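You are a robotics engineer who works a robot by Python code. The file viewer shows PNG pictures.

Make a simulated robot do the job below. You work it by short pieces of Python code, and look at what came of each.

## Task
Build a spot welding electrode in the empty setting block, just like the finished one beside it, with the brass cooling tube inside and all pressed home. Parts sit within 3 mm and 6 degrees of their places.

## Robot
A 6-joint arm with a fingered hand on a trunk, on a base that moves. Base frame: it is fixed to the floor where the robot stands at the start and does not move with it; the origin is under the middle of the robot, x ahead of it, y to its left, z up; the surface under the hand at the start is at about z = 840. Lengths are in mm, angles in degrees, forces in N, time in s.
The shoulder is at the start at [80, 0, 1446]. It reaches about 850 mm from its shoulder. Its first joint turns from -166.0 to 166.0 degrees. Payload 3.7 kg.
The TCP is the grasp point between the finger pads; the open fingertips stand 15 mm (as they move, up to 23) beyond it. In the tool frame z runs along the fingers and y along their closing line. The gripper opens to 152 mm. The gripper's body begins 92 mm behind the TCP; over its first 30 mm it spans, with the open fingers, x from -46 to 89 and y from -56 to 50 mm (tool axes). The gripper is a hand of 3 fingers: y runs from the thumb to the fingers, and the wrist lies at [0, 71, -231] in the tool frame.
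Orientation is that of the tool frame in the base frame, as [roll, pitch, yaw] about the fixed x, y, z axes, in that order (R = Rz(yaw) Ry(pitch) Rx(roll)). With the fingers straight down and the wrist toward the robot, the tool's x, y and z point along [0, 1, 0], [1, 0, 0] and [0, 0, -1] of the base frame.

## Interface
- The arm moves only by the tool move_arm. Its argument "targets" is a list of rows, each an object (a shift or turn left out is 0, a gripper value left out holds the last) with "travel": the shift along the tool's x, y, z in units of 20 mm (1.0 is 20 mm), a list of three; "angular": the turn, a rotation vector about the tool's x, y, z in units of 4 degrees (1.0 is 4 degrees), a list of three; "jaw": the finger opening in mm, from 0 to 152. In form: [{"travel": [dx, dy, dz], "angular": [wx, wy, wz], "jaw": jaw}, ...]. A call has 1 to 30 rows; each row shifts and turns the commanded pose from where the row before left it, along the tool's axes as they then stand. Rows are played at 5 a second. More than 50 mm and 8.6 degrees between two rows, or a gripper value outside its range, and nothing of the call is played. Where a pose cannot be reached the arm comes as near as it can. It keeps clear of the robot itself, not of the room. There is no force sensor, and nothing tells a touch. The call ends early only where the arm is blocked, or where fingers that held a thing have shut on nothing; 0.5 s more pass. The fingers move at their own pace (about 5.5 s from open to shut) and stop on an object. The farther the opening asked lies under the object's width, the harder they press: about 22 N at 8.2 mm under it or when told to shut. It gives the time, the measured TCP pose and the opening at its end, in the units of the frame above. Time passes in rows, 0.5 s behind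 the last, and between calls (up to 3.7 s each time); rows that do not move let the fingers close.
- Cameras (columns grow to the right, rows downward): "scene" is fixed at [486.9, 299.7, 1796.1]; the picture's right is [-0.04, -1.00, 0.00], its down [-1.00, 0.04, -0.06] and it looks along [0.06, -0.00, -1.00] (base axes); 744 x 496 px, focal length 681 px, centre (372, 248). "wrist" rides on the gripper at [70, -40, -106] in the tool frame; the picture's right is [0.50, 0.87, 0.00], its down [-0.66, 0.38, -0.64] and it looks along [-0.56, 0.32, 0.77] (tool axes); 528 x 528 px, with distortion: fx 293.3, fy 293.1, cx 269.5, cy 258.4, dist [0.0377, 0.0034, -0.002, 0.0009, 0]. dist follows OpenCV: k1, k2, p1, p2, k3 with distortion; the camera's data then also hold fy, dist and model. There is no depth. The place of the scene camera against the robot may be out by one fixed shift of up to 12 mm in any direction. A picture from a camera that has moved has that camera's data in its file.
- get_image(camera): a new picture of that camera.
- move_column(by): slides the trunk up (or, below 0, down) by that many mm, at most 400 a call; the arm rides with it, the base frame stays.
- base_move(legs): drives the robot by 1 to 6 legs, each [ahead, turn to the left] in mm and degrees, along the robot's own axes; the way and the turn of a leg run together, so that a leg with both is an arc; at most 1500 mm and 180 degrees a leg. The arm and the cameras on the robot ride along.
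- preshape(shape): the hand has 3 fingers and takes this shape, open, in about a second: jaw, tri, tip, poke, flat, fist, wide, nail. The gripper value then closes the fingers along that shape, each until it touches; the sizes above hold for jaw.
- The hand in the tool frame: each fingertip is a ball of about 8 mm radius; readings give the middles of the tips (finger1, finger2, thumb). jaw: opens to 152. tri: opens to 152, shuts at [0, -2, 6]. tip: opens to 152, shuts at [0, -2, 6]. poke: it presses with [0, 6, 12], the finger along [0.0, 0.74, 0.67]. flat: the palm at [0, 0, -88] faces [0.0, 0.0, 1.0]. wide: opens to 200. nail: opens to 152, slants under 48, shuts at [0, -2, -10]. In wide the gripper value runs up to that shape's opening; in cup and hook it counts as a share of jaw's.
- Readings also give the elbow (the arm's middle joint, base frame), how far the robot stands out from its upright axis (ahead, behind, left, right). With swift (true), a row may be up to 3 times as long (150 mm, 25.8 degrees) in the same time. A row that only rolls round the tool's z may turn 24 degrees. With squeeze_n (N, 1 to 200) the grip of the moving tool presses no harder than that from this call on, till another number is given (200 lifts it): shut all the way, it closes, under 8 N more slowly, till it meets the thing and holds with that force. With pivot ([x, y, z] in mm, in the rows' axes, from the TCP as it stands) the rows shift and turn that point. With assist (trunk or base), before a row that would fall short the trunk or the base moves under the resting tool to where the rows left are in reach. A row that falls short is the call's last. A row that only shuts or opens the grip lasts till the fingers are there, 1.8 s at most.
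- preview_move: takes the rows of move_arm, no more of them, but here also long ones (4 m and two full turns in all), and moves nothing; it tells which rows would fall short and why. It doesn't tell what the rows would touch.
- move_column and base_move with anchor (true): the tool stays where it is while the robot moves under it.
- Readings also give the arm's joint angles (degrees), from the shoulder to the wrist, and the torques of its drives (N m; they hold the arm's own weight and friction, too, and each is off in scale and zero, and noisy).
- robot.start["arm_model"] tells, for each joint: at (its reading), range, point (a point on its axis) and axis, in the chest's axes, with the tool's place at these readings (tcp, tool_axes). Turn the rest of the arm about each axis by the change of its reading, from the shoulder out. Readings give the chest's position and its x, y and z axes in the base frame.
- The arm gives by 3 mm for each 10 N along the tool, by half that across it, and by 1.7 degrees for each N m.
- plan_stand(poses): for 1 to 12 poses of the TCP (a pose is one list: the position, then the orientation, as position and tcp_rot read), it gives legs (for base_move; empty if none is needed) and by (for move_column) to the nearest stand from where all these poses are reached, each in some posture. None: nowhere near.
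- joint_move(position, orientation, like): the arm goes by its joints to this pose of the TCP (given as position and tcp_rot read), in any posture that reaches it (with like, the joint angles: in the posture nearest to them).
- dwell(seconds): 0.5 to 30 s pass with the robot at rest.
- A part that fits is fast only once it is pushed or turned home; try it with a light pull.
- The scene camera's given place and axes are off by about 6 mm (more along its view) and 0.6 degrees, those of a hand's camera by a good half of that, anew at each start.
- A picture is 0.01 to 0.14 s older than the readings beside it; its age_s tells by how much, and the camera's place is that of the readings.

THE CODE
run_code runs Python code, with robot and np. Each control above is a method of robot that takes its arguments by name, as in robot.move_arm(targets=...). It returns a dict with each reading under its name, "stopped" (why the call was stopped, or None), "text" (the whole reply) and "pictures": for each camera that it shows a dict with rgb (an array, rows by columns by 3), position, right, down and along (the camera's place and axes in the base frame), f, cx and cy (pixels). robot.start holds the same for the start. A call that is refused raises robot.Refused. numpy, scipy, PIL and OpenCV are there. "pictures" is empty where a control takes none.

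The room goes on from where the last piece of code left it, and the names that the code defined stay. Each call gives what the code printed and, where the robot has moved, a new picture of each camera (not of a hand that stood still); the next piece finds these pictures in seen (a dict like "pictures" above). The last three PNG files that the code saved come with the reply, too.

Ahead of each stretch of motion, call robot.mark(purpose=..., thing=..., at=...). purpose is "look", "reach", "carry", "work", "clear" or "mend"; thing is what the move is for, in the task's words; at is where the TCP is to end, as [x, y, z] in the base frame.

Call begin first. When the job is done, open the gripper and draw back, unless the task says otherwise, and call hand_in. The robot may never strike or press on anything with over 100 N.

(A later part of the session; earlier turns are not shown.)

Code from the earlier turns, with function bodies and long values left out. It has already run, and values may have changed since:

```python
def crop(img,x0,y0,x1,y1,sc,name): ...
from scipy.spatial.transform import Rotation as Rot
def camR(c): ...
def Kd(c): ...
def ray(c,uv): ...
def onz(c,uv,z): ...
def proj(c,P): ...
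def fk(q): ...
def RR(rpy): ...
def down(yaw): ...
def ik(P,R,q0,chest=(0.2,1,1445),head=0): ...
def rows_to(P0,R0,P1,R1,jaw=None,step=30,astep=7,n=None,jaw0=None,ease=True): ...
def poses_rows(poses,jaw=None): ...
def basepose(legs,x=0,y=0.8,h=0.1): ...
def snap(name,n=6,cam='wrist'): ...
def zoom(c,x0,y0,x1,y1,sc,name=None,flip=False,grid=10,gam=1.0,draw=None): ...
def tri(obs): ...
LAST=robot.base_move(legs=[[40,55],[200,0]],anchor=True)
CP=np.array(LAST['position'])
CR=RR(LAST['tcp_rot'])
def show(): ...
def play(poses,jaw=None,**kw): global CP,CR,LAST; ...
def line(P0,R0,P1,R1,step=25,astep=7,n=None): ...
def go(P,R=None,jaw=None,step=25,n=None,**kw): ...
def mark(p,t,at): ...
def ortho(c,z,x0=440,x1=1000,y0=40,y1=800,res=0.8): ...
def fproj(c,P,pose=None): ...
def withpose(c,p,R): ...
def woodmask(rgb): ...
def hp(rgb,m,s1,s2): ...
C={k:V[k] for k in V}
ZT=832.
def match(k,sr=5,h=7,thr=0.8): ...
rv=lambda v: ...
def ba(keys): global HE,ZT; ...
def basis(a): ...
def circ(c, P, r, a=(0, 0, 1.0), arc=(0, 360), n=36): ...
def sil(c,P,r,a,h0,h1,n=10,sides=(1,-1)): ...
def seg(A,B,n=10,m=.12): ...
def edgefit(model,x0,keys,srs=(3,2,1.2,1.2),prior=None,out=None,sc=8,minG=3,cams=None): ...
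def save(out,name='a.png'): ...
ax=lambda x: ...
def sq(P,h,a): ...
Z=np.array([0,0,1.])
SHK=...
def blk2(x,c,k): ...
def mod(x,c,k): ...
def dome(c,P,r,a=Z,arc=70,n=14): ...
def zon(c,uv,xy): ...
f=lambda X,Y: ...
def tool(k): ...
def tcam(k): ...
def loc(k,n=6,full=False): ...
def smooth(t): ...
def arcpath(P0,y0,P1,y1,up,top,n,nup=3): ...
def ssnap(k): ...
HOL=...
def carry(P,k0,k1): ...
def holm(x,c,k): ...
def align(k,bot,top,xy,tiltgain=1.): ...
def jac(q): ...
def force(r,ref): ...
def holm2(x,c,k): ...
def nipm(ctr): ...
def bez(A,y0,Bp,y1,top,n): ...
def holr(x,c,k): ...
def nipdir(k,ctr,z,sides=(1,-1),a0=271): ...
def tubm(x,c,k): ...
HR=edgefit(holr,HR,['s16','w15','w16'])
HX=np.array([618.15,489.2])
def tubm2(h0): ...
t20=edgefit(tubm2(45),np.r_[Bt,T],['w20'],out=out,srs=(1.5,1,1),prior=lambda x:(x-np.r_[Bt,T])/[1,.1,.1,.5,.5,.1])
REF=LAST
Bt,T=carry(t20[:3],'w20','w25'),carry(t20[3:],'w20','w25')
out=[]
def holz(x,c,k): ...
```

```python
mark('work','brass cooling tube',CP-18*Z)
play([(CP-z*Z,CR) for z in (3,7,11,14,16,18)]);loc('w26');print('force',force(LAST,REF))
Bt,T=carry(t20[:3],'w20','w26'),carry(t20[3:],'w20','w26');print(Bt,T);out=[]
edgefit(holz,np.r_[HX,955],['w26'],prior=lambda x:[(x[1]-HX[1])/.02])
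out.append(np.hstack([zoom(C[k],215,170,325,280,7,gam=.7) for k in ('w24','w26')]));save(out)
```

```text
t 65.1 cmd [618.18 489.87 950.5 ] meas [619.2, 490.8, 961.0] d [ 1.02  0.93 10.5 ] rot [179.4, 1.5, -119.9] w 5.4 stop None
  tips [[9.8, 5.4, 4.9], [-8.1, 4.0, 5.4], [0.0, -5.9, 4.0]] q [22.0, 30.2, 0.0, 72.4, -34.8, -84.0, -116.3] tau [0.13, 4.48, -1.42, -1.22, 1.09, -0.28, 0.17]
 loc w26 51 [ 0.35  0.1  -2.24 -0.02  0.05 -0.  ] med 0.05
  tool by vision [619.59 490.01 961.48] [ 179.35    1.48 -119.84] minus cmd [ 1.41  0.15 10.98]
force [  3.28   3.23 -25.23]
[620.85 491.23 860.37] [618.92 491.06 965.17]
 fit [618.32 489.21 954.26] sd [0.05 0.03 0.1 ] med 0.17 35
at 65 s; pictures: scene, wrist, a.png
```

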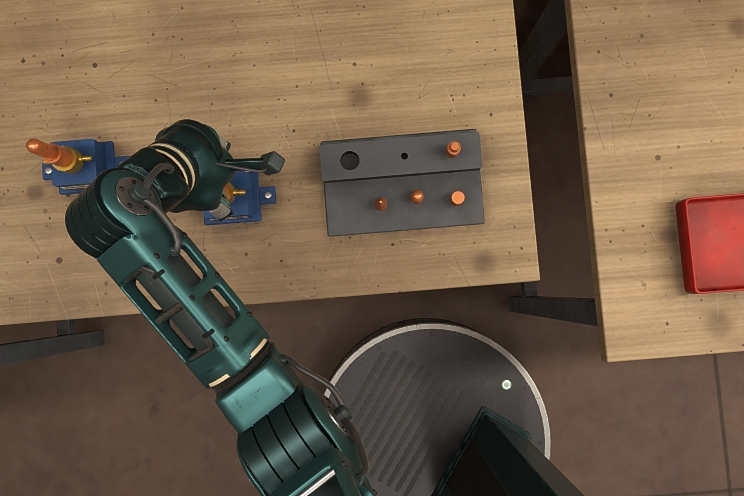

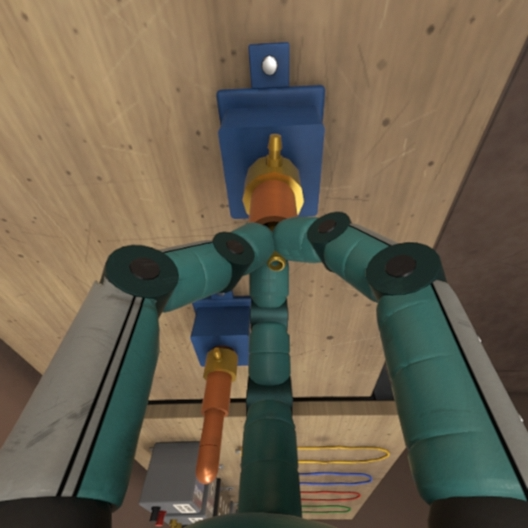

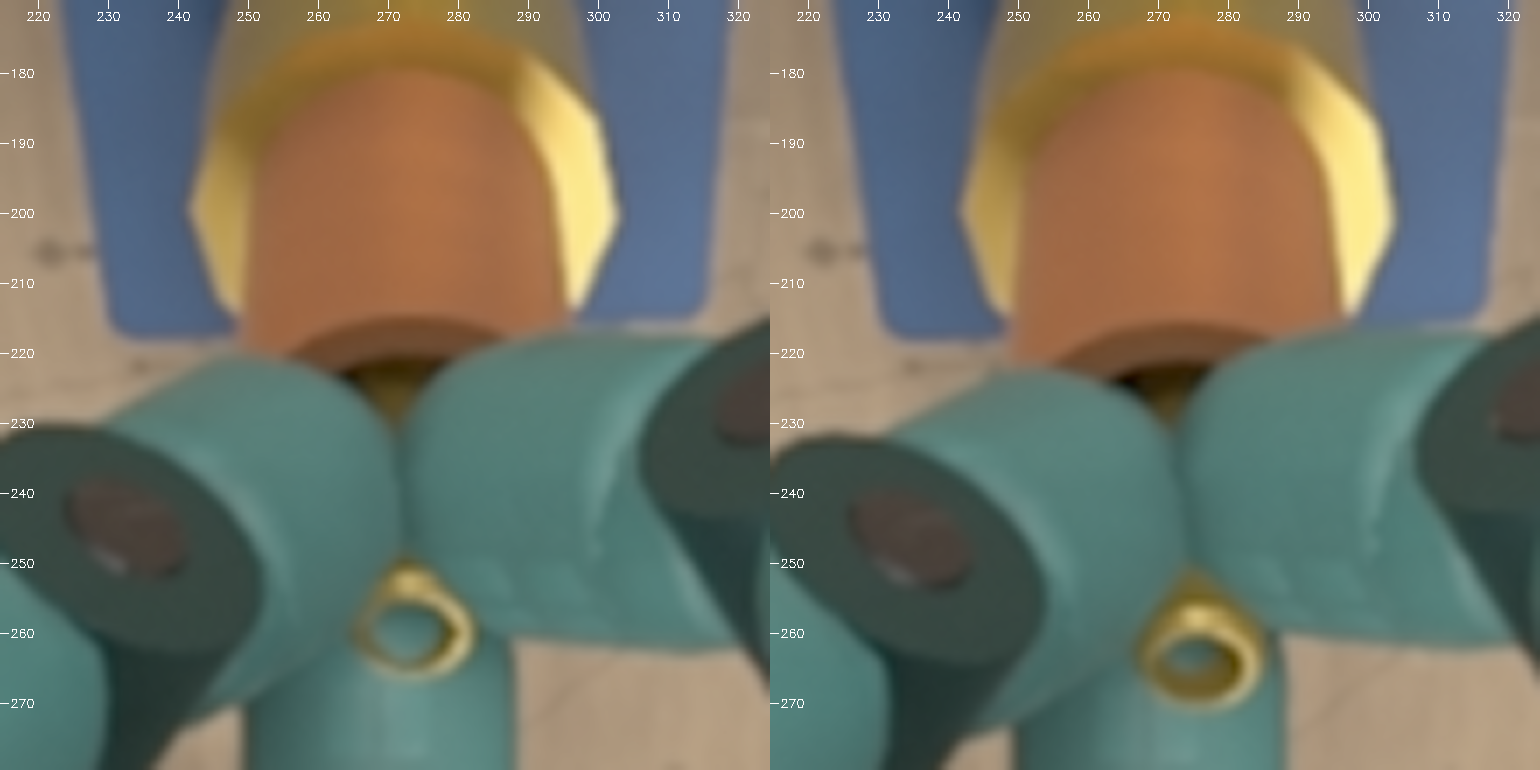

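```python
out=[]
SHK=edgefit(lambda x,c,k:[circ(c,x[:3],x[3],n=20),circ(c,x[:3]-x[4]*Z,x[5],arc=(-110,110) if k not in('w16','w17') else (0,360),n=20)]+([sil(c,x[:3],x[5],Z,-35,-15)] if k not in('w16','w17') else []),SHK+[-1.5,-1.3,1.1,0,0,0],['s0','w1','w2','w3','w16','w17'],out=out,srs=(1.5,1.2,1))
mark('clear','brass cooling tube',np.r_[CP[:2],995])
play([(CP+z*Z,CR) for z in (5,9,11,11,16,28,44)],jaw=[0,0,0,30,30,30,30]);loc('w27')
tgt=np.r_[SHK[:2]+[-1.6,1.8],891.5]
ps=bez(CP,240,tgt+45*Z,236,1015,15)+[(tgt+z*Z,down(236)) for z in (28,15,6,2,0)]
pv=robot.preview_move(targets=poses_rows([(CP,CR)]+ps))['text'];print(pv)
if 'short' not in pv:
    mark('reach','electrode shank',tgt)
    play(ps,jaw=40);loc('w28');ssnap('s28')
    out.append(np.hstack([zoom(C['w27'],225,110,325,250,6),zoom(C['s28'],190,165,250,215,14)]))
save(out)
```

```text
fit [666.75 180.31 909.52   5.06   9.71   9.09] sd [0.02 0.02 0.11 0.02 0.14 0.02] med 0.1 299
t 67.8 cmd [618.18 489.87 994.5 ] meas [619.7, 488.0, 994.0] d [ 1.52 -1.87 -0.5 ] rot [178.9, 0.9, -120.0] w 30.3 stop None
  tips [[20.2, 12.3, 6.1], [-21.0, 11.6, 5.7], [0.0, -23.0, 5.5]] q [22.2, 30.9, 0.0, 78.8, -34.4, -90.2, -120.7] tau [0.63, 14.39, -1.27, 7.49, -0.86, 0.35, 0.08]
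 loc w27 55 [-1.19 -0.99 -0.54 -0.04 -0.05  0.  ] med 0.05
  tool by vision [618.86 488.26 994.13] [ 178.92    0.87 -119.87] minus cmd [ 0.68 -1.61 -0.37]
every row is in reach
fingertips at the last pose, as now bent (base frame): [[645.0, 172.0, 886.0], [668.0, 206.0, 886.0], [685.0, 169.0, 886.0]]
t 72.3 cmd [665.15 182.11 891.5 ] meas [665.1, 182.7, 890.5] d [-0.05  0.59 -1.  ] rot [-179.8, 0.1, -124.1] w 39.4 stop None
  tips [[24.5, 13.7, 5.9], [-23.8, 13.7, 6.0], [0.6, -28.2, 5.9]] q [61.4, 22.3, 0.0, 70.6, -22.2, -58.7, -144.1] tau [0.72, 12.67, -1.05, 7.44, -0.55, 0.61, 0.04]
 loc w28 74 [ 0.9  -0.87 -1.79 -0.08  0.1   0.02] med 0.06
  tool by vision [665.28 181.41 890.21] [-179.81   -0.05 -124.01] minus cmd [ 0.13 -0.71 -1.29]
Traceback (most recent call last):
  File "code41", line 12, in <module>
    out.append(np.hstack([zoom(C['w27'],225,110,325,250,6),zoom(C['s28'],190,165,250,215,14)]))
               ~~~~~~~~~^^^^^^^^^^^^^^^^^^^^^^^^^^^^^^^^^^^^^^^^^^^^^^^^^^^^^^^^^^^^^^^^^^^^^^
ValueError: all the input array dimensions except for the concatenation axis must match exactly, but along dimension 0, the array at index 0 has size 840 and the array at index 1 has size 700
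at 72 s; pictures: scene, wrist
```

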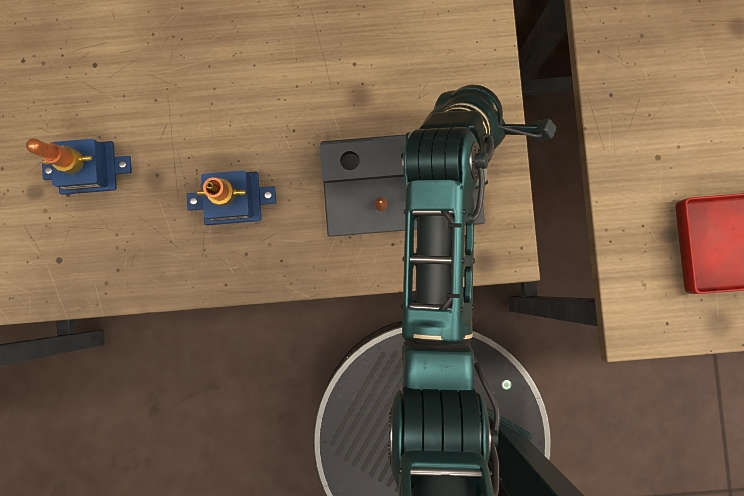

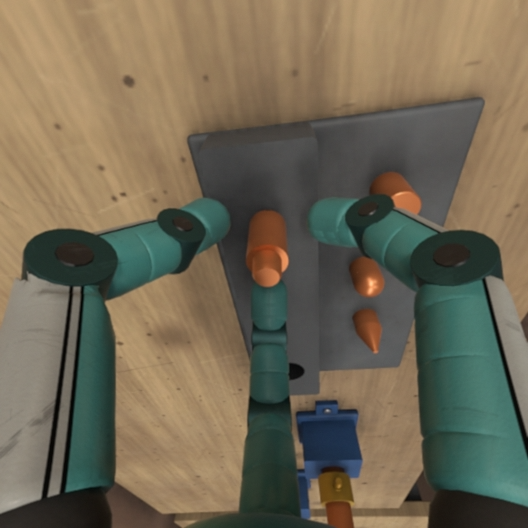

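```python
def hs_(L):
    h=max(a.shape[0] for a in L);return np.hstack([np.pad(a,((0,h-a.shape[0]),(0,0),(0,0))) for a in L])
out=[hs_([zoom(C['w27'],225,110,325,250,6),zoom(C['s28'],190,165,250,215,14)])]
def shm(x,c,k):
    a=ax(x[3:5]);P=x[:3]
    return [circ(c,P,x[5],a,n=20),circ(c,P-x[6]*a,x[7],a,arc=(-110,110),n=20),sil(c,P,x[7],a,-35,-13)]
S28=edgefit(shm,np.r_[SHK[:3],0,0,SHK[3:]],['s0','w2','w3','w28'],out=out)
p,R=tool('w28');print('shank in tool',R.T@(S28[:3]-p))
save(out)
```

```text
fit [666.75 180.32 909.88  -0.17   0.15   5.14  10.02   9.05] sd [0.04 0.05 0.08 0.13 0.17 0.03 0.1  0.02] med 0.12 224
shank in tool [  0.1   -1.89 -19.67]
at 72 s; pictures: a.png
```

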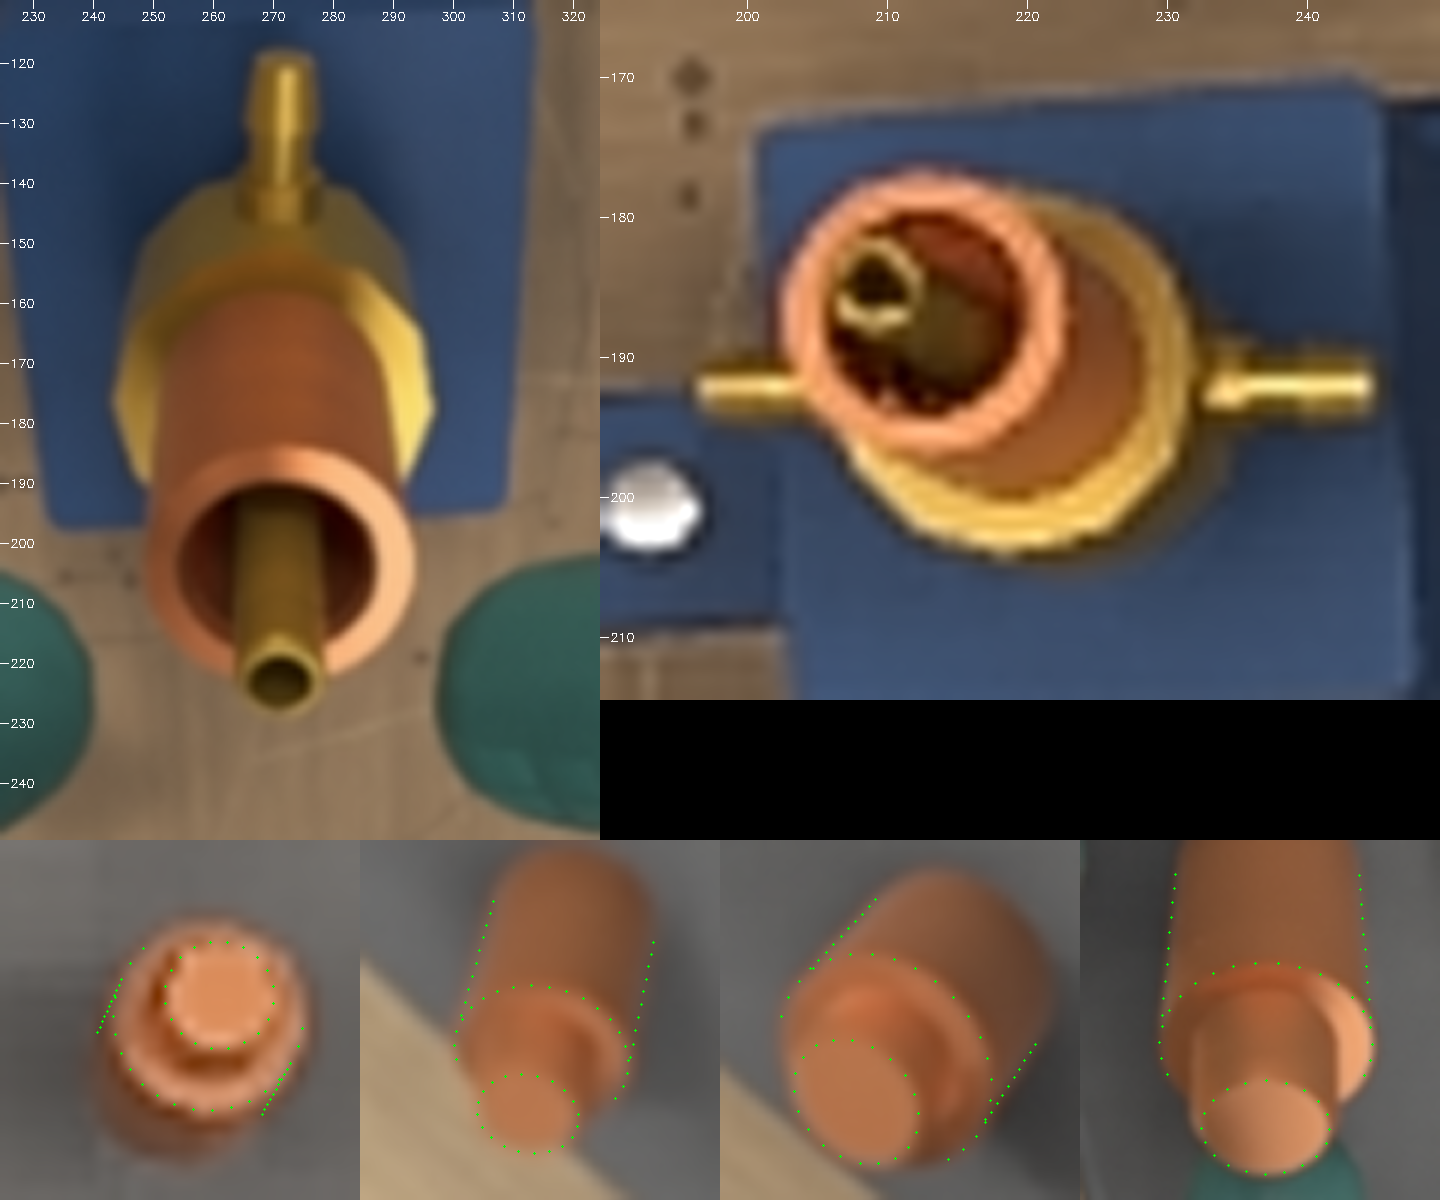

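```python
out=[]
TT=edgefit(lambda x,c,k:[circ(c,x[:3],x[3],n=20)]+([sil(c,x[:3],3.95,Z,-12,-2)] if k[0]=='w' else []),np.r_[HX,969.3,2.8],['s28','w27'],out=out,srs=(1,1))
HR=edgefit(holr,HR,['s28','w27'],out=out)
d=CR@np.array([-.5,-.9,-.8]);mark('reach','electrode shank',CP+d)
play([(CP+d,CR),(CP+d,CR)],jaw=[30,5]);loc('w29')
S29=edgefit(lambda x,c,k:shm(np.r_[x,S28[5:]],c,k)[:2],S28[:5],['w29'],out=out,prior=lambda x:[(x[2]-S28[2])/.05])
save([hs_(out),hs_([zoom(C[k],225,190,320,305,7) for k in ('w28','w29')])])
```

```text
fit [618.1  489.22 969.     2.48] sd [0.05 0.23 0.42 0.06] med 0.22 50
 fit [618.05 488.89 954.57  -0.    -0.39] sd [0.03 0.1  0.19 0.15 0.14] med 0.11 186
t 74.4 cmd [666.18 182.03 892.3 ] meas [667.4, 182.2, 891.9] d [ 1.22  0.17 -0.4 ] rot [-179.8, 0.1, -124.1] w 17.5 stop None
  tips [[12.4, 7.8, 5.6], [-12.3, 7.0, 5.0], [0.1, -14.2, 4.5]] q [61.4, 22.5, 0.0, 70.3, -22.2, -58.7, -144.1] tau [1.04, 12.99, -1.34, 8.34, -0.57, 0.61, 0.0]
 loc w29 60 [-0.52 -0.79 -0.38  0.02 -0.06 -0.05] med 0.06
  tool by vision [666.47 181.17 890.7 ] [-179.8    -0.06 -124.  ] minus cmd [ 0.29 -0.86 -1.6 ]
 fit [668.08 182.09 909.9    5.91  -2.16] sd [0.11 0.14 0.07 0.99 1.41] med 0.33 23
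at 74 s; pictures: scene, wrist, a.png
```

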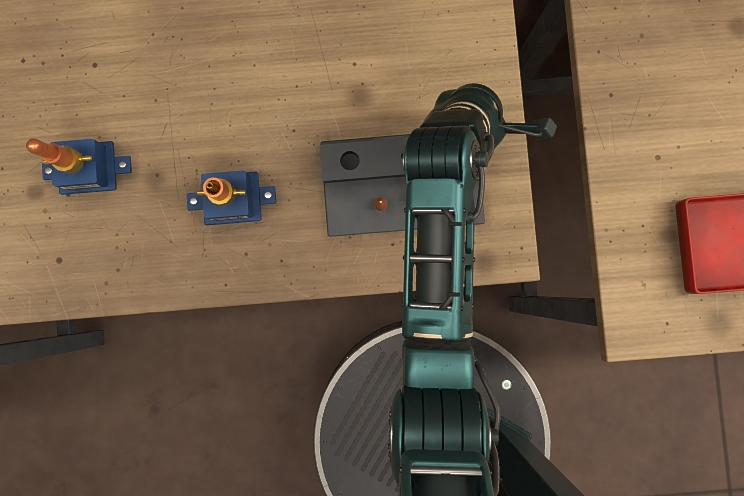

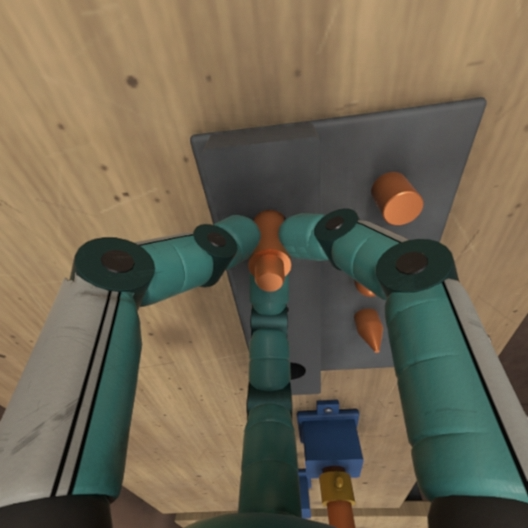

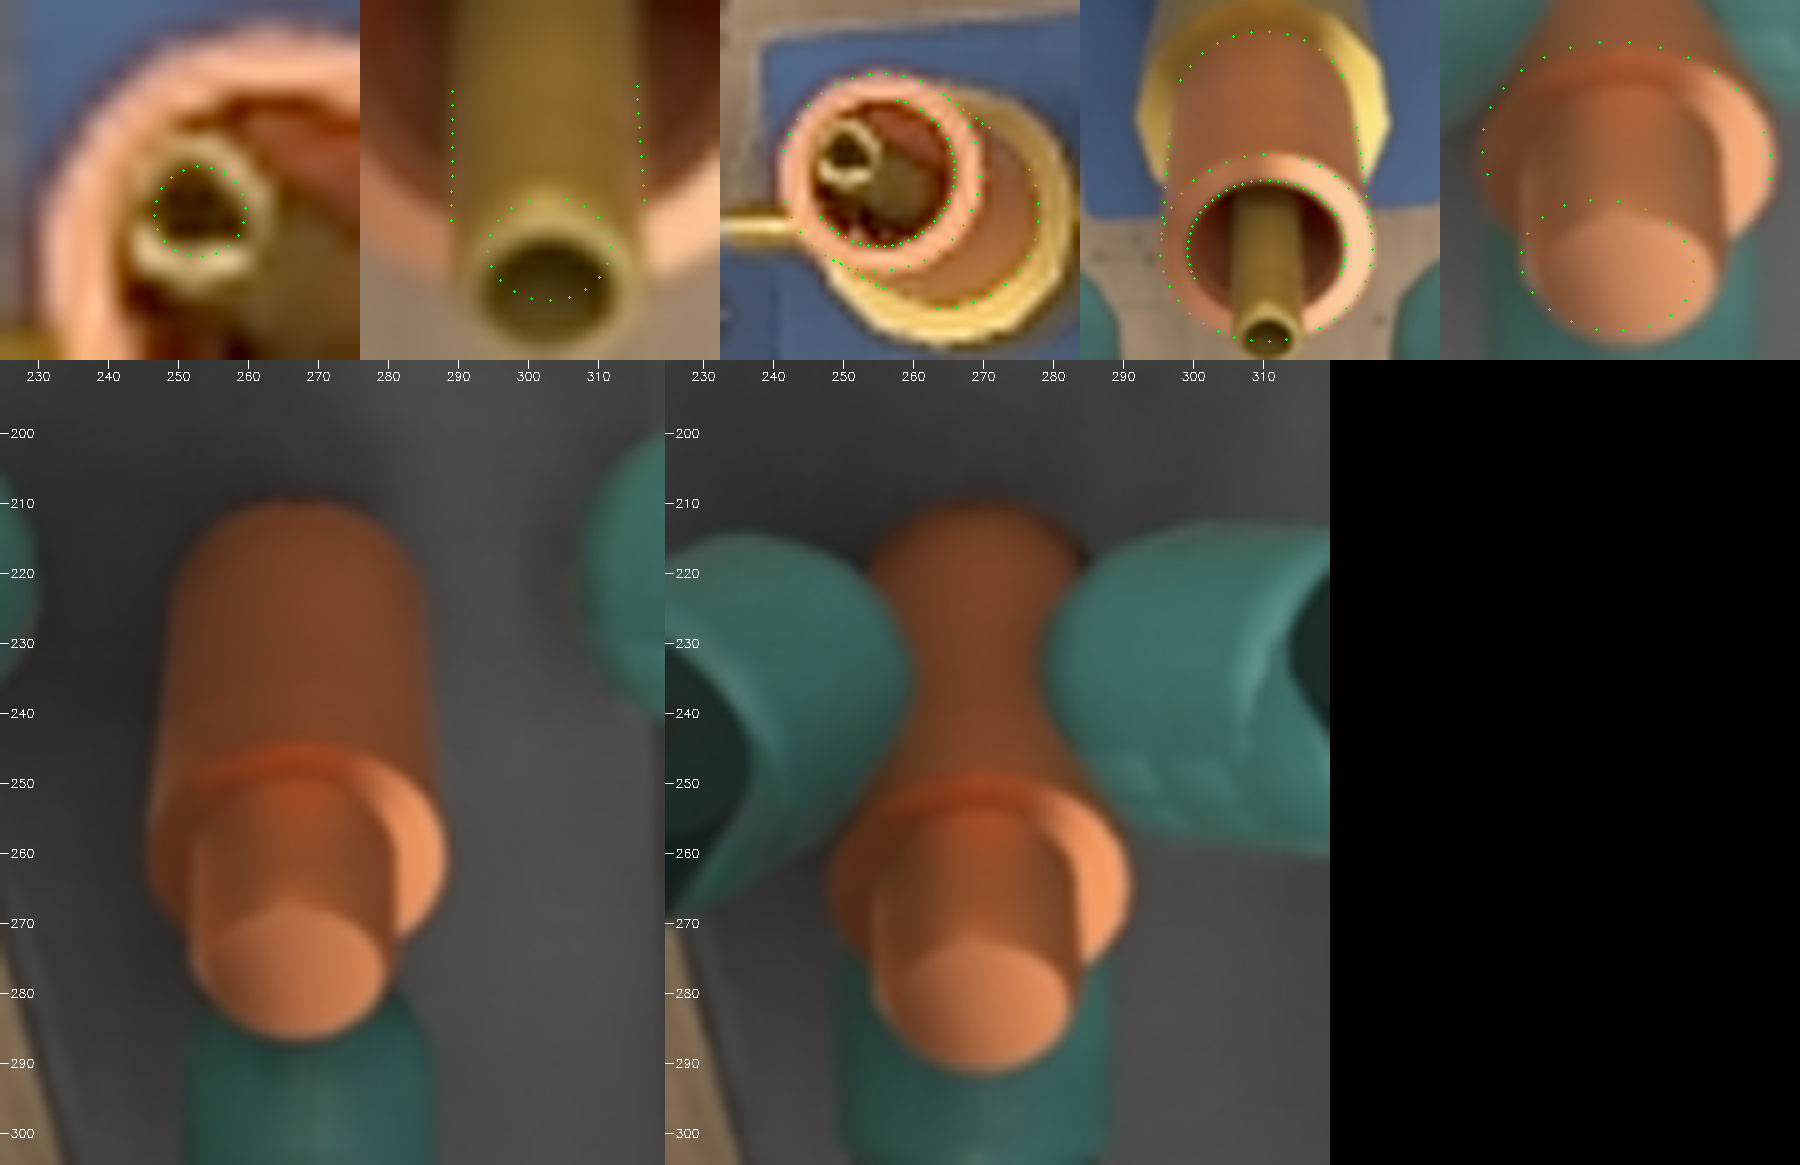

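```python
out=[]
X,e=tri([(C['w27'],(271,222)),(C['s28'],(209,184.6))]);print(X,e)
TT=edgefit(lambda x,c,k:[circ(c,x[:3],x[3],n=20)]+([sil(c,x[:3],3.95,Z,-12,-2)] if k[0]=='w' else []),np.r_[X,2.8],['s28','w27'],out=out,srs=(1,1))
X=onz(C['w29'],np.array([269.5,282]),909.9)
S29=edgefit(lambda x,c,k:shm(np.r_[x,S28[5:]],c,k)[:2]+[circ(c,x[:3]-39.2*ax(x[3:5]),9.05,ax(x[3:5]),arc=(-50,50),n=10)],np.r_[X,0,3],['w29'],out=out,prior=lambda x:[(x[2]-S28[2])/.05],srs=(1.5,1,1))
tgt=np.r_[HX+[-1,.5],1017];mark('carry','electrode shank',tgt)
A=CP+28*Z;B=np.r_[A[:2],1020];D=np.r_[tgt[:2]+[8,-50],1055]
ps=[(CP+z*Z,CR) for z in (3,9,17,28)]+[((1-t)**3*A+3*t*(1-t)**2*B+3*t*t*(1-t)*D+t**3*tgt,CR) for t in np.linspace(0,1,17)[1:]]
pv=robot.preview_move(targets=poses_rows([(CP,CR)]+ps))['text'];print(pv)
if 'short' not in pv:
    play(ps);loc('w30');ssnap('s30')
    save([hs_(out),hs_([zoom(C['w30'],225,150,320,300,6),zoom(C['s30'],180,160,250,215,8),zoom(C['s30'],435,135,470,165,14,gam=.6)])])
```

```text
[618.21 489.22 970.92] [0.02, 0.02]
 fit [618.12 488.66 972.92   2.6 ] sd [0.04 0.24 0.37 0.04] med 0.13 57
 fit [666.97 182.41 910.68  -0.58   1.05] sd [0.06 0.51 0.6  0.32 0.34] med 0.37 48
every row is in reach
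fingertips at the last pose, as now bent (base frame): [[605.0, 483.0, 1012.0], [619.0, 503.0, 1012.0], [629.0, 482.0, 1013.0]]
t 78.9 cmd [ 617.15  489.7  1017.  ] meas [617.9, 488.5, 1018.3] d [ 0.75 -1.2   1.3 ] rot [-179.8, 0.1, -124.1] w 17.5 stop None
  tips [[12.4, 7.8, 5.6], [-12.3, 7.0, 5.0], [0.1, -14.2, 4.5]] q [21.1, 32.7, 0.0, 80.5, -37.7, -95.9, -119.5] tau [0.86, 14.16, -1.43, 6.55, -0.78, 0.54, 0.13]
 loc w30 66 [-0.71  2.11  0.16  0.01 -0.01 -0.09] med 0.04
  tool by vision [ 617.41  488.46 1017.66] [-179.74   -0.09 -123.99] minus cmd [ 0.26 -1.24  0.66]
at 79 s; pictures: scene, wrist, a.png
```

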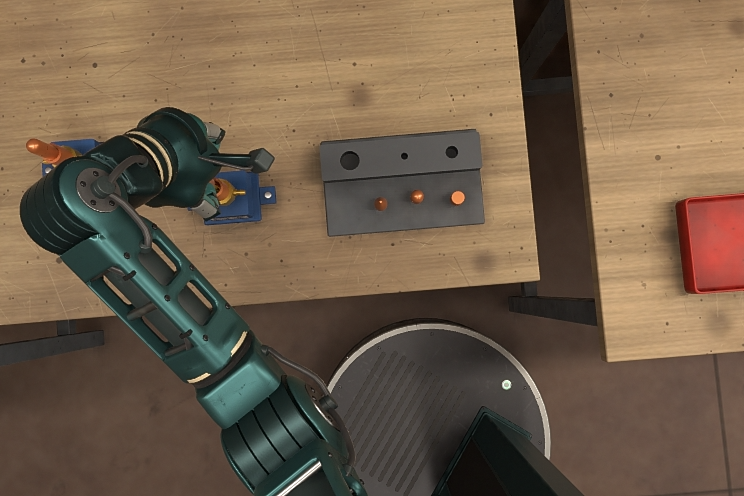

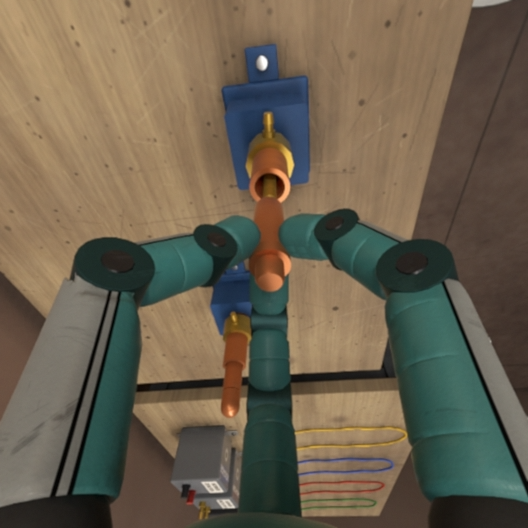

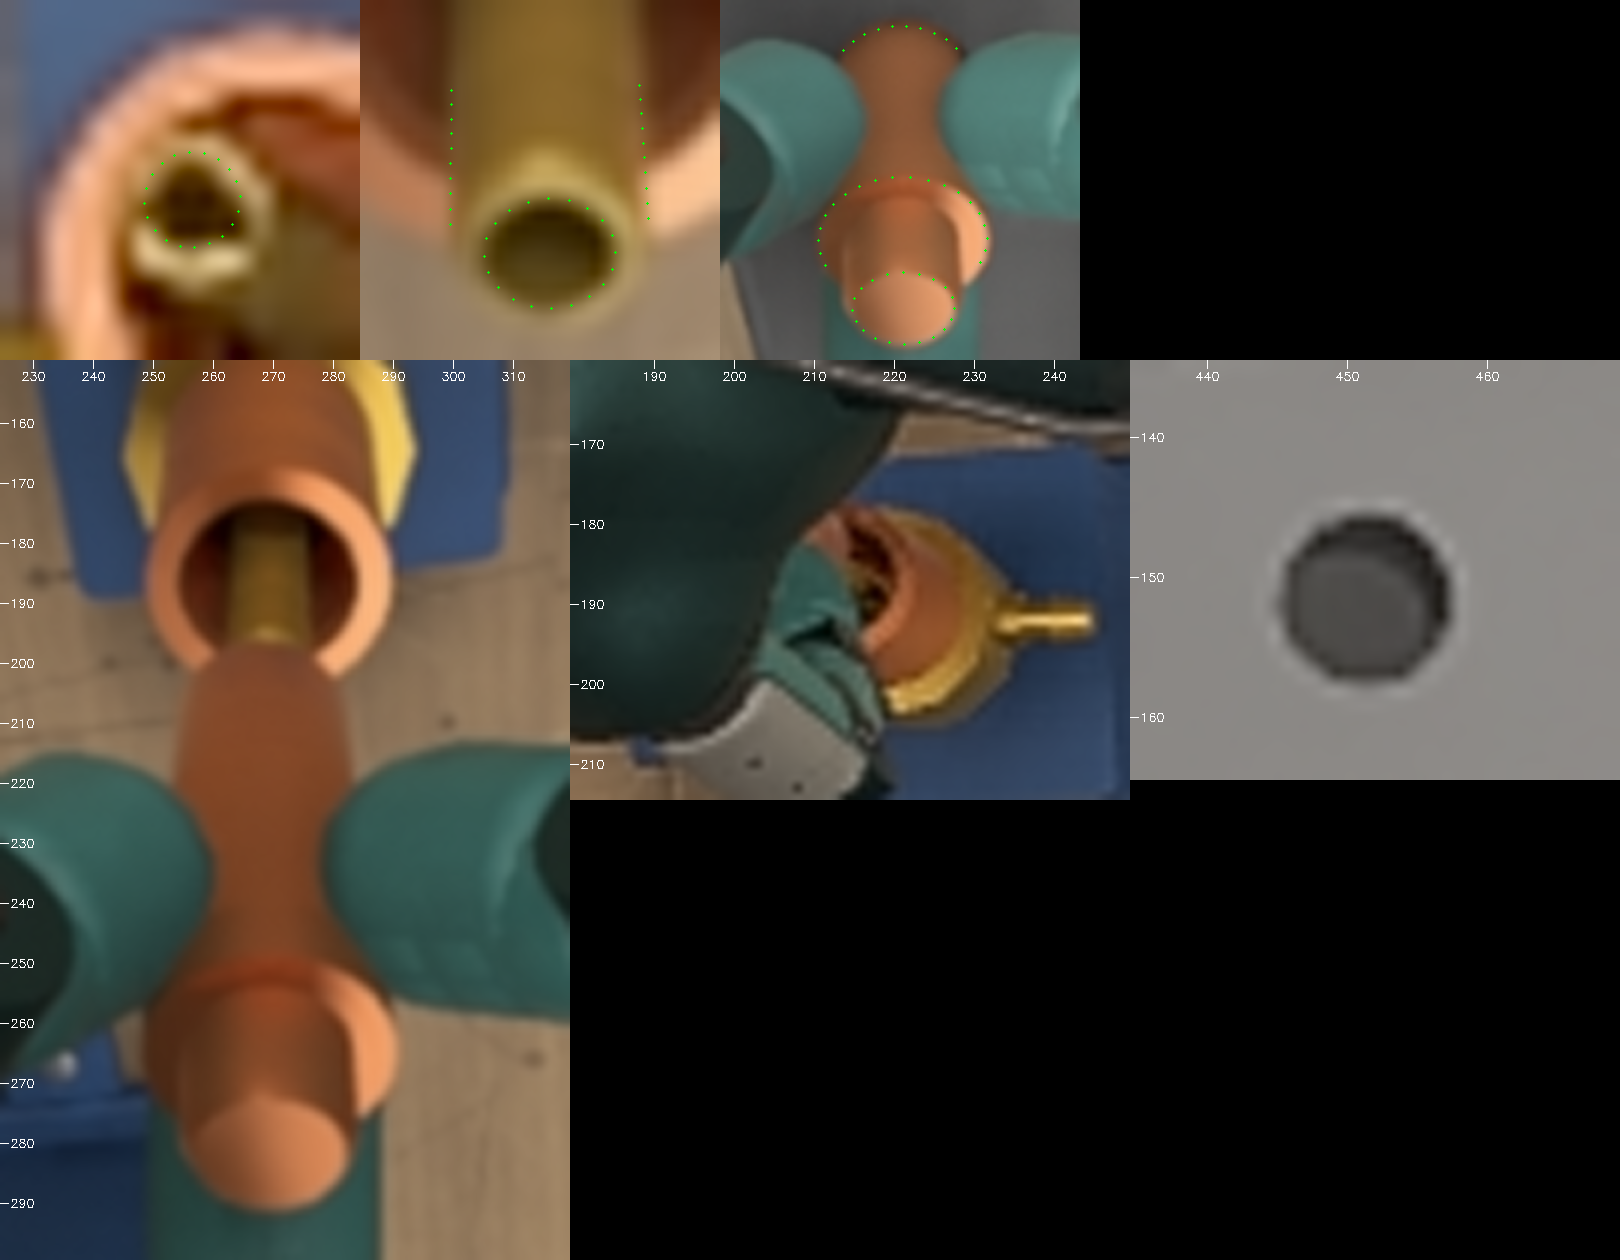

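```python
def ony(c,uv,y):
    v=ray(c,uv);return c['position']+v*(y-c['position'][1])/v[1]
for k,uv in (('w23',(273.5,258.3)),('w24',(273.3,259.6)),('w26',(275.8,264.6)),('w27',(271,222.3))): print(k,ony(C[k],uv,489.2))
out=[]
r=edgefit(lambda x,c,k:[circ(c,np.r_[x[:2],ZT+25.5],x[2])],np.r_[S28[:2],8.3],['s30'],out=out)
edgefit(lambda x,c,k:[circ(c,np.r_[r[:2],x[0]],r[2],arc=(130,230))],[853],['s30'],out=out,srs=(1,1))
def sht(x,c,k):
    P=x[:3];a=ax(x[3:5]) if len(x)>3 else Z
    return [circ(c,P,5.6,a,arc=(100,260),n=20),circ(c,P-10*a,9.05,a,arc=(65,125),n=10),circ(c,P-10*a,9.05,a,arc=(-125,-65),n=10)]
a28=edgefit(sht,S28[:3],['w28'],out=out,srs=(1.5,1,1))
a29=edgefit(sht,onz(C['w29'],np.array([269.5,282]),911.5),['w29'],out=out,srs=(1.5,1,1))
a30=edgefit(sht,carry(a29,'w29','w30'),['w30'],out=out,srs=(1.5,1,1))
T30=a30-(a28-S28[:3]);print('top',T30,'moved in grip',a29-a28)
b30=edgefit(lambda x,c,k:[circ(c,np.r_[x[:2],T30[2]-56.5],x[2],arc=(-85,85),n=20)],np.r_[HX,7.3],['w30'],out=out)
m30=edgefit(lambda x,c,k:[sil(c,np.r_[x[0],b30[1],T30[2]-56.5],x[1],Z,8,15,n=6)],np.r_[HX[0],8],['w30'],out=out)
save([hs_(out[:4]),hs_(out[4:])])
```

```text
w23 [617.21 489.2  970.4 ]
w24 [618.14 489.2  970.6 ]
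w26 [617.32 489.2  972.77]
w27 [618.24 489.2  971.24]
 fit [666.89 180.18   8.47] sd [0.11 0.11 0.08] med 0.09 36
 fit [852.91] sd [0.37] med 0.09 32
 fit [666.83 179.9  909.83] sd [0.05 0.41 0.41] med 0.2 39
 fit [666.98 181.15 911.64] sd [0.04 0.35 0.34] med 0.19 39
 fit [ 617.94  489.17 1037.95] sd [0.05 0.42 0.4 ] med 0.18 39
top [ 617.87  489.6  1038.01] moved in grip [0.15 1.25 1.81]
 fit [618.4  488.     7.07] sd [0.08 0.21 0.14] med 0.24 18
 fit [618.39   7.66] sd [0.06 0.06] med 0.11 11
at 79 s; pictures: a.png
```

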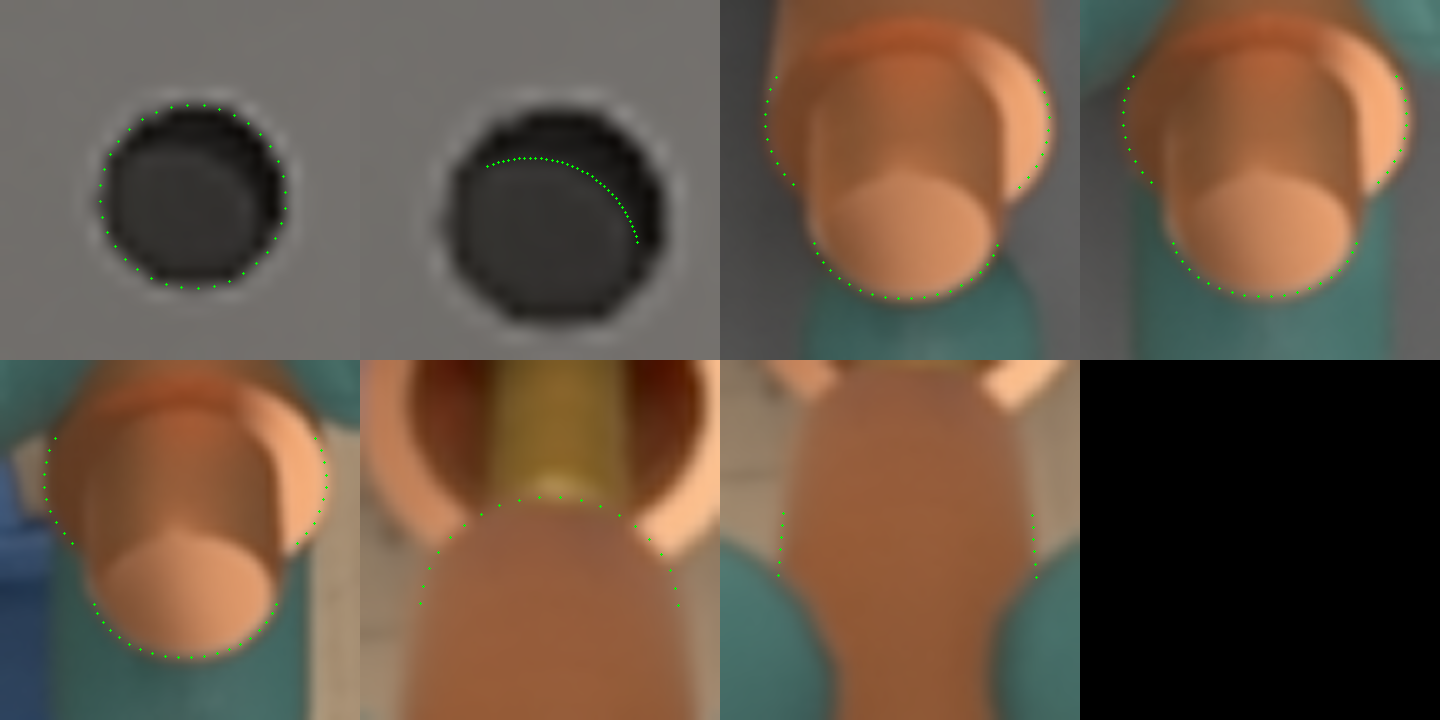

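```python
B30=np.r_[b30[:2]+[0,.1],T30[2]-56.7];HX=np.array([618.13,489.15])
d,Q=align('w30',B30,T30,HX);print(d);Qv=Rot.from_matrix(Q).as_rotvec()
mark('carry','electrode shank',CP+d-6*Z)
play([(CP+d*u-z*Z,Rot.from_rotvec(Qv*u).as_matrix()@CR) for u,z in ((.6,1.5),(1,4),(1,6))]);loc('w31')
print(carry(B30,'w30','w31'),carry(T30,'w30','w31'))
Bt=carry(B30,'w30','w31');out=[]
edgefit(lambda x,c,k:[circ(c,np.r_[x[:2],Bt[2]],7.07,arc=(-85,85),n=20)],Bt[:2],['w31'],out=out,srs=(1.2,1))
edgefit(sht,carry(a30,'w30','w31'),['w31'],out=out,srs=(1.5,1,1));save([hs_(out)])
```

```text
[0.07 0.09 0.  ]
t 80.1 cmd [ 617.22  489.79 1011.  ] meas [617.3, 488.7, 1011.0] d [ 0.08 -1.09  0.  ] rot [179.1, 0.8, -124.1] w 17.5 stop None
  tips [[12.4, 7.8, 5.6], [-12.3, 7.0, 5.0], [0.1, -14.2, 4.5]] q [21.8, 32.2, 0.0, 80.4, -36.1, -94.9, -118.9] tau [0.72, 14.81, -1.45, 6.76, -0.87, 0.58, 0.09]
 loc w31 65 [-1.39  0.35 -0.84  0.03  0.04 -0.05] med 0.05
  tool by vision [ 617.45  488.44 1011.62] [ 179.09    0.8  -123.97] minus cmd [ 0.23 -1.35  0.62]
[618.14 488.96 975.27] [ 618.07  489.08 1031.99]
 fit [618.12 488.56] sd [0.07 0.07] med 0.13 19
 fit [ 618.08  488.74 1031.95] sd [0.05 0.47 0.43] med 0.25 40
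at 80 s; pictures: scene, wrist, a.png
```

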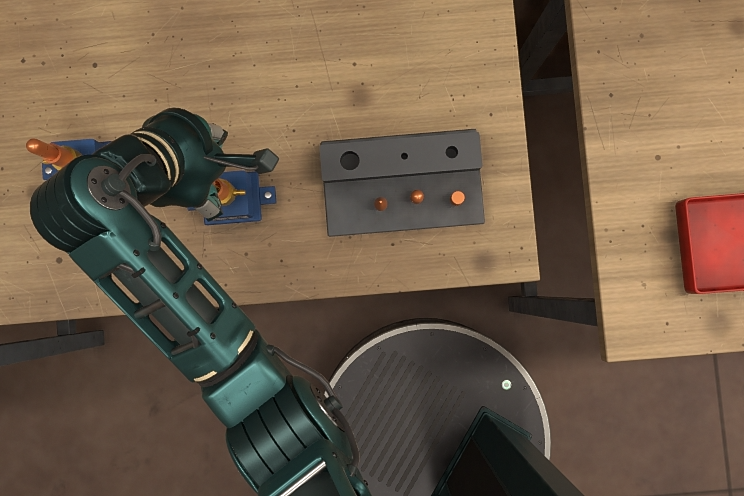

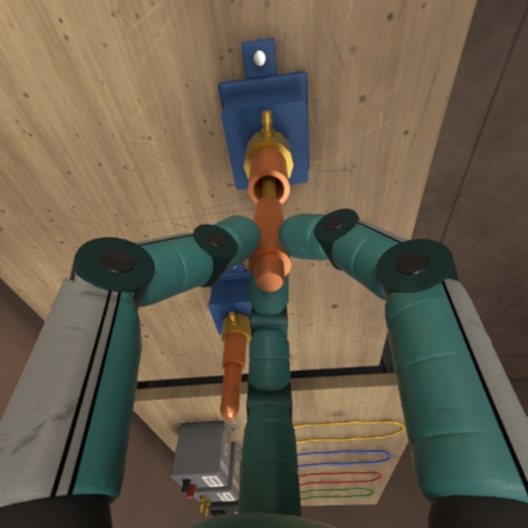

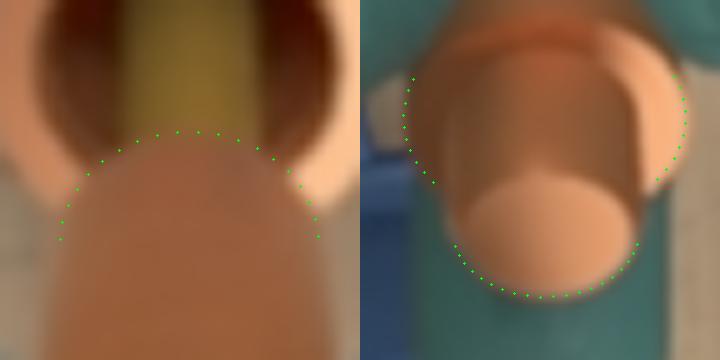

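```python
d=np.array([0,.35,0]);REF=LAST;mark('carry','electrode shank',CP+d-14*Z)
play([(CP+d-z*Z,CR) for z in (2,4,6,8,11,14)]);loc('w32');print('force',force(LAST,REF))
print(carry(B30,'w30','w32'),carry(T30,'w30','w32'))
Bt=carry(B30,'w30','w32');out=[]
edgefit(sht,carry(a30,'w30','w32'),['w32'],out=out,srs=(1.5,1,1));save([hs_(out+[zoom(C['w32'],225,150,320,300,5)])])
```

```text
t 81.8 cmd [617.22 490.14 997.  ] meas [617.7, 491.5, 997.9] d [0.48 1.36 0.9 ] rot [179.1, 0.8, -124.1] w 17.6 stop None
  tips [[12.4, 7.8, 5.6], [-12.3, 7.0, 5.0], [0.1, -14.2, 4.5]] q [21.6, 31.6, 0.0, 78.1, -36.1, -92.8, -117.2] tau [0.81, 14.36, -1.34, 7.57, -0.9, 0.43, 0.03]
 loc w32 62 [-0.71 -0.27 -0.54  0.   -0.02  0.01] med 0.05
  tool by vision [616.77 489.7  996.8 ] [ 179.07    0.77 -123.97] minus cmd [-0.45 -0.45 -0.2 ]
force [-1.62 -1.03  1.65]
[617.44 490.21 960.45] [ 617.39  490.34 1017.17]
 fit [ 617.44  489.74 1017.36] sd [0.05 0.44 0.41] med 0.2 39
at 82 s; pictures: scene, wrist, a.png
```

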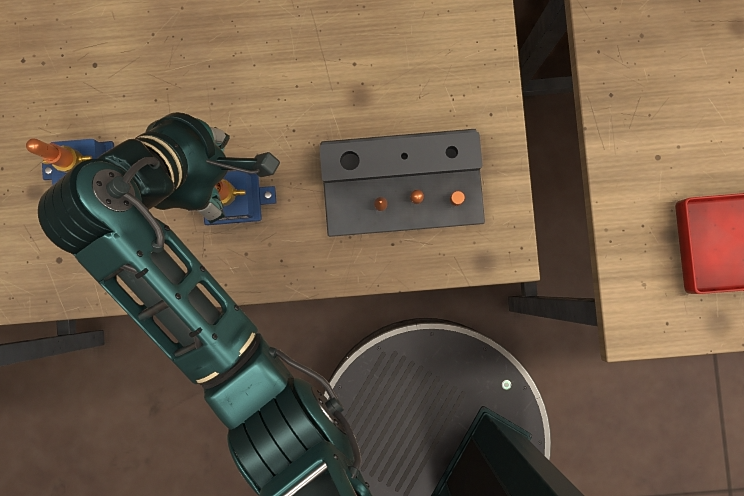

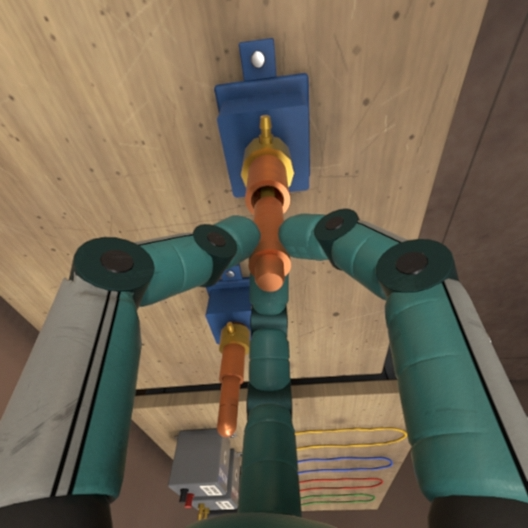

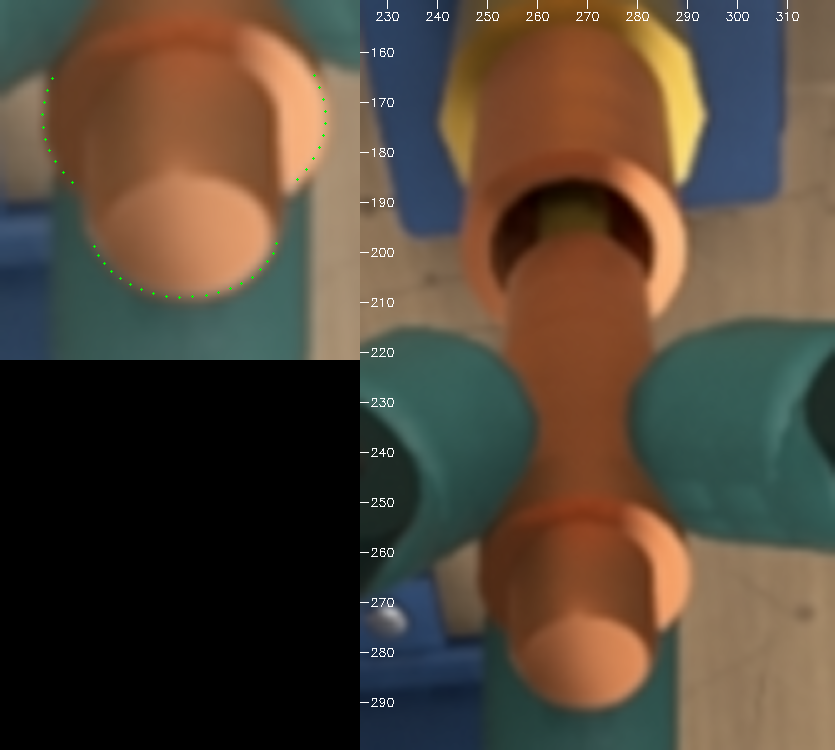

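```python
d=np.array([.6,-.7,0]);REF=LAST;mark('work','electrode shank',CP+d-27*Z)
play([(CP+d-z*Z,CR) for z in (2,5,8,12,16,19,22,25,27)]);loc('w33');print('force',force(LAST,REF))
print(carry(B30,'w30','w33'),carry(T30,'w30','w33'));out=[]
a33=edgefit(sht,carry(a30,'w30','w33'),['w33'],out=out,srs=(2,1,1));save([hs_(out+[zoom(C['w33'],225,150,320,300,5)])])
```

```text
t 84.1 cmd [617.82 489.44 970.  ] meas [618.0, 490.1, 971.7] d [0.18 0.66 1.7 ] rot [179.1, 0.9, -124.1] w 18.2 stop None
  tips [[12.4, 7.8, 5.6], [-12.3, 7.0, 5.0], [0.1, -14.2, 4.5]] q [21.7, 30.9, 0.0, 73.7, -36.0, -88.5, -114.2] tau [0.65, 12.28, -1.48, 6.81, -0.75, 0.22, 0.06]
 loc w33 58 [-0.11  0.8   0.59 -0.   -0.04 -0.08] med 0.05
  tool by vision [617.49 489.14 970.88] [ 179.11    0.84 -123.97] minus cmd [-0.33 -0.31  0.88]
force [-0.94 -0.24 -2.98]
[618.2  489.67 934.53] [618.09 489.77 991.25]
 fit [618.18 489.47 991.53] sd [0.05 0.42 0.39] med 0.19 38
at 84 s; pictures: scene, wrist, a.png
```

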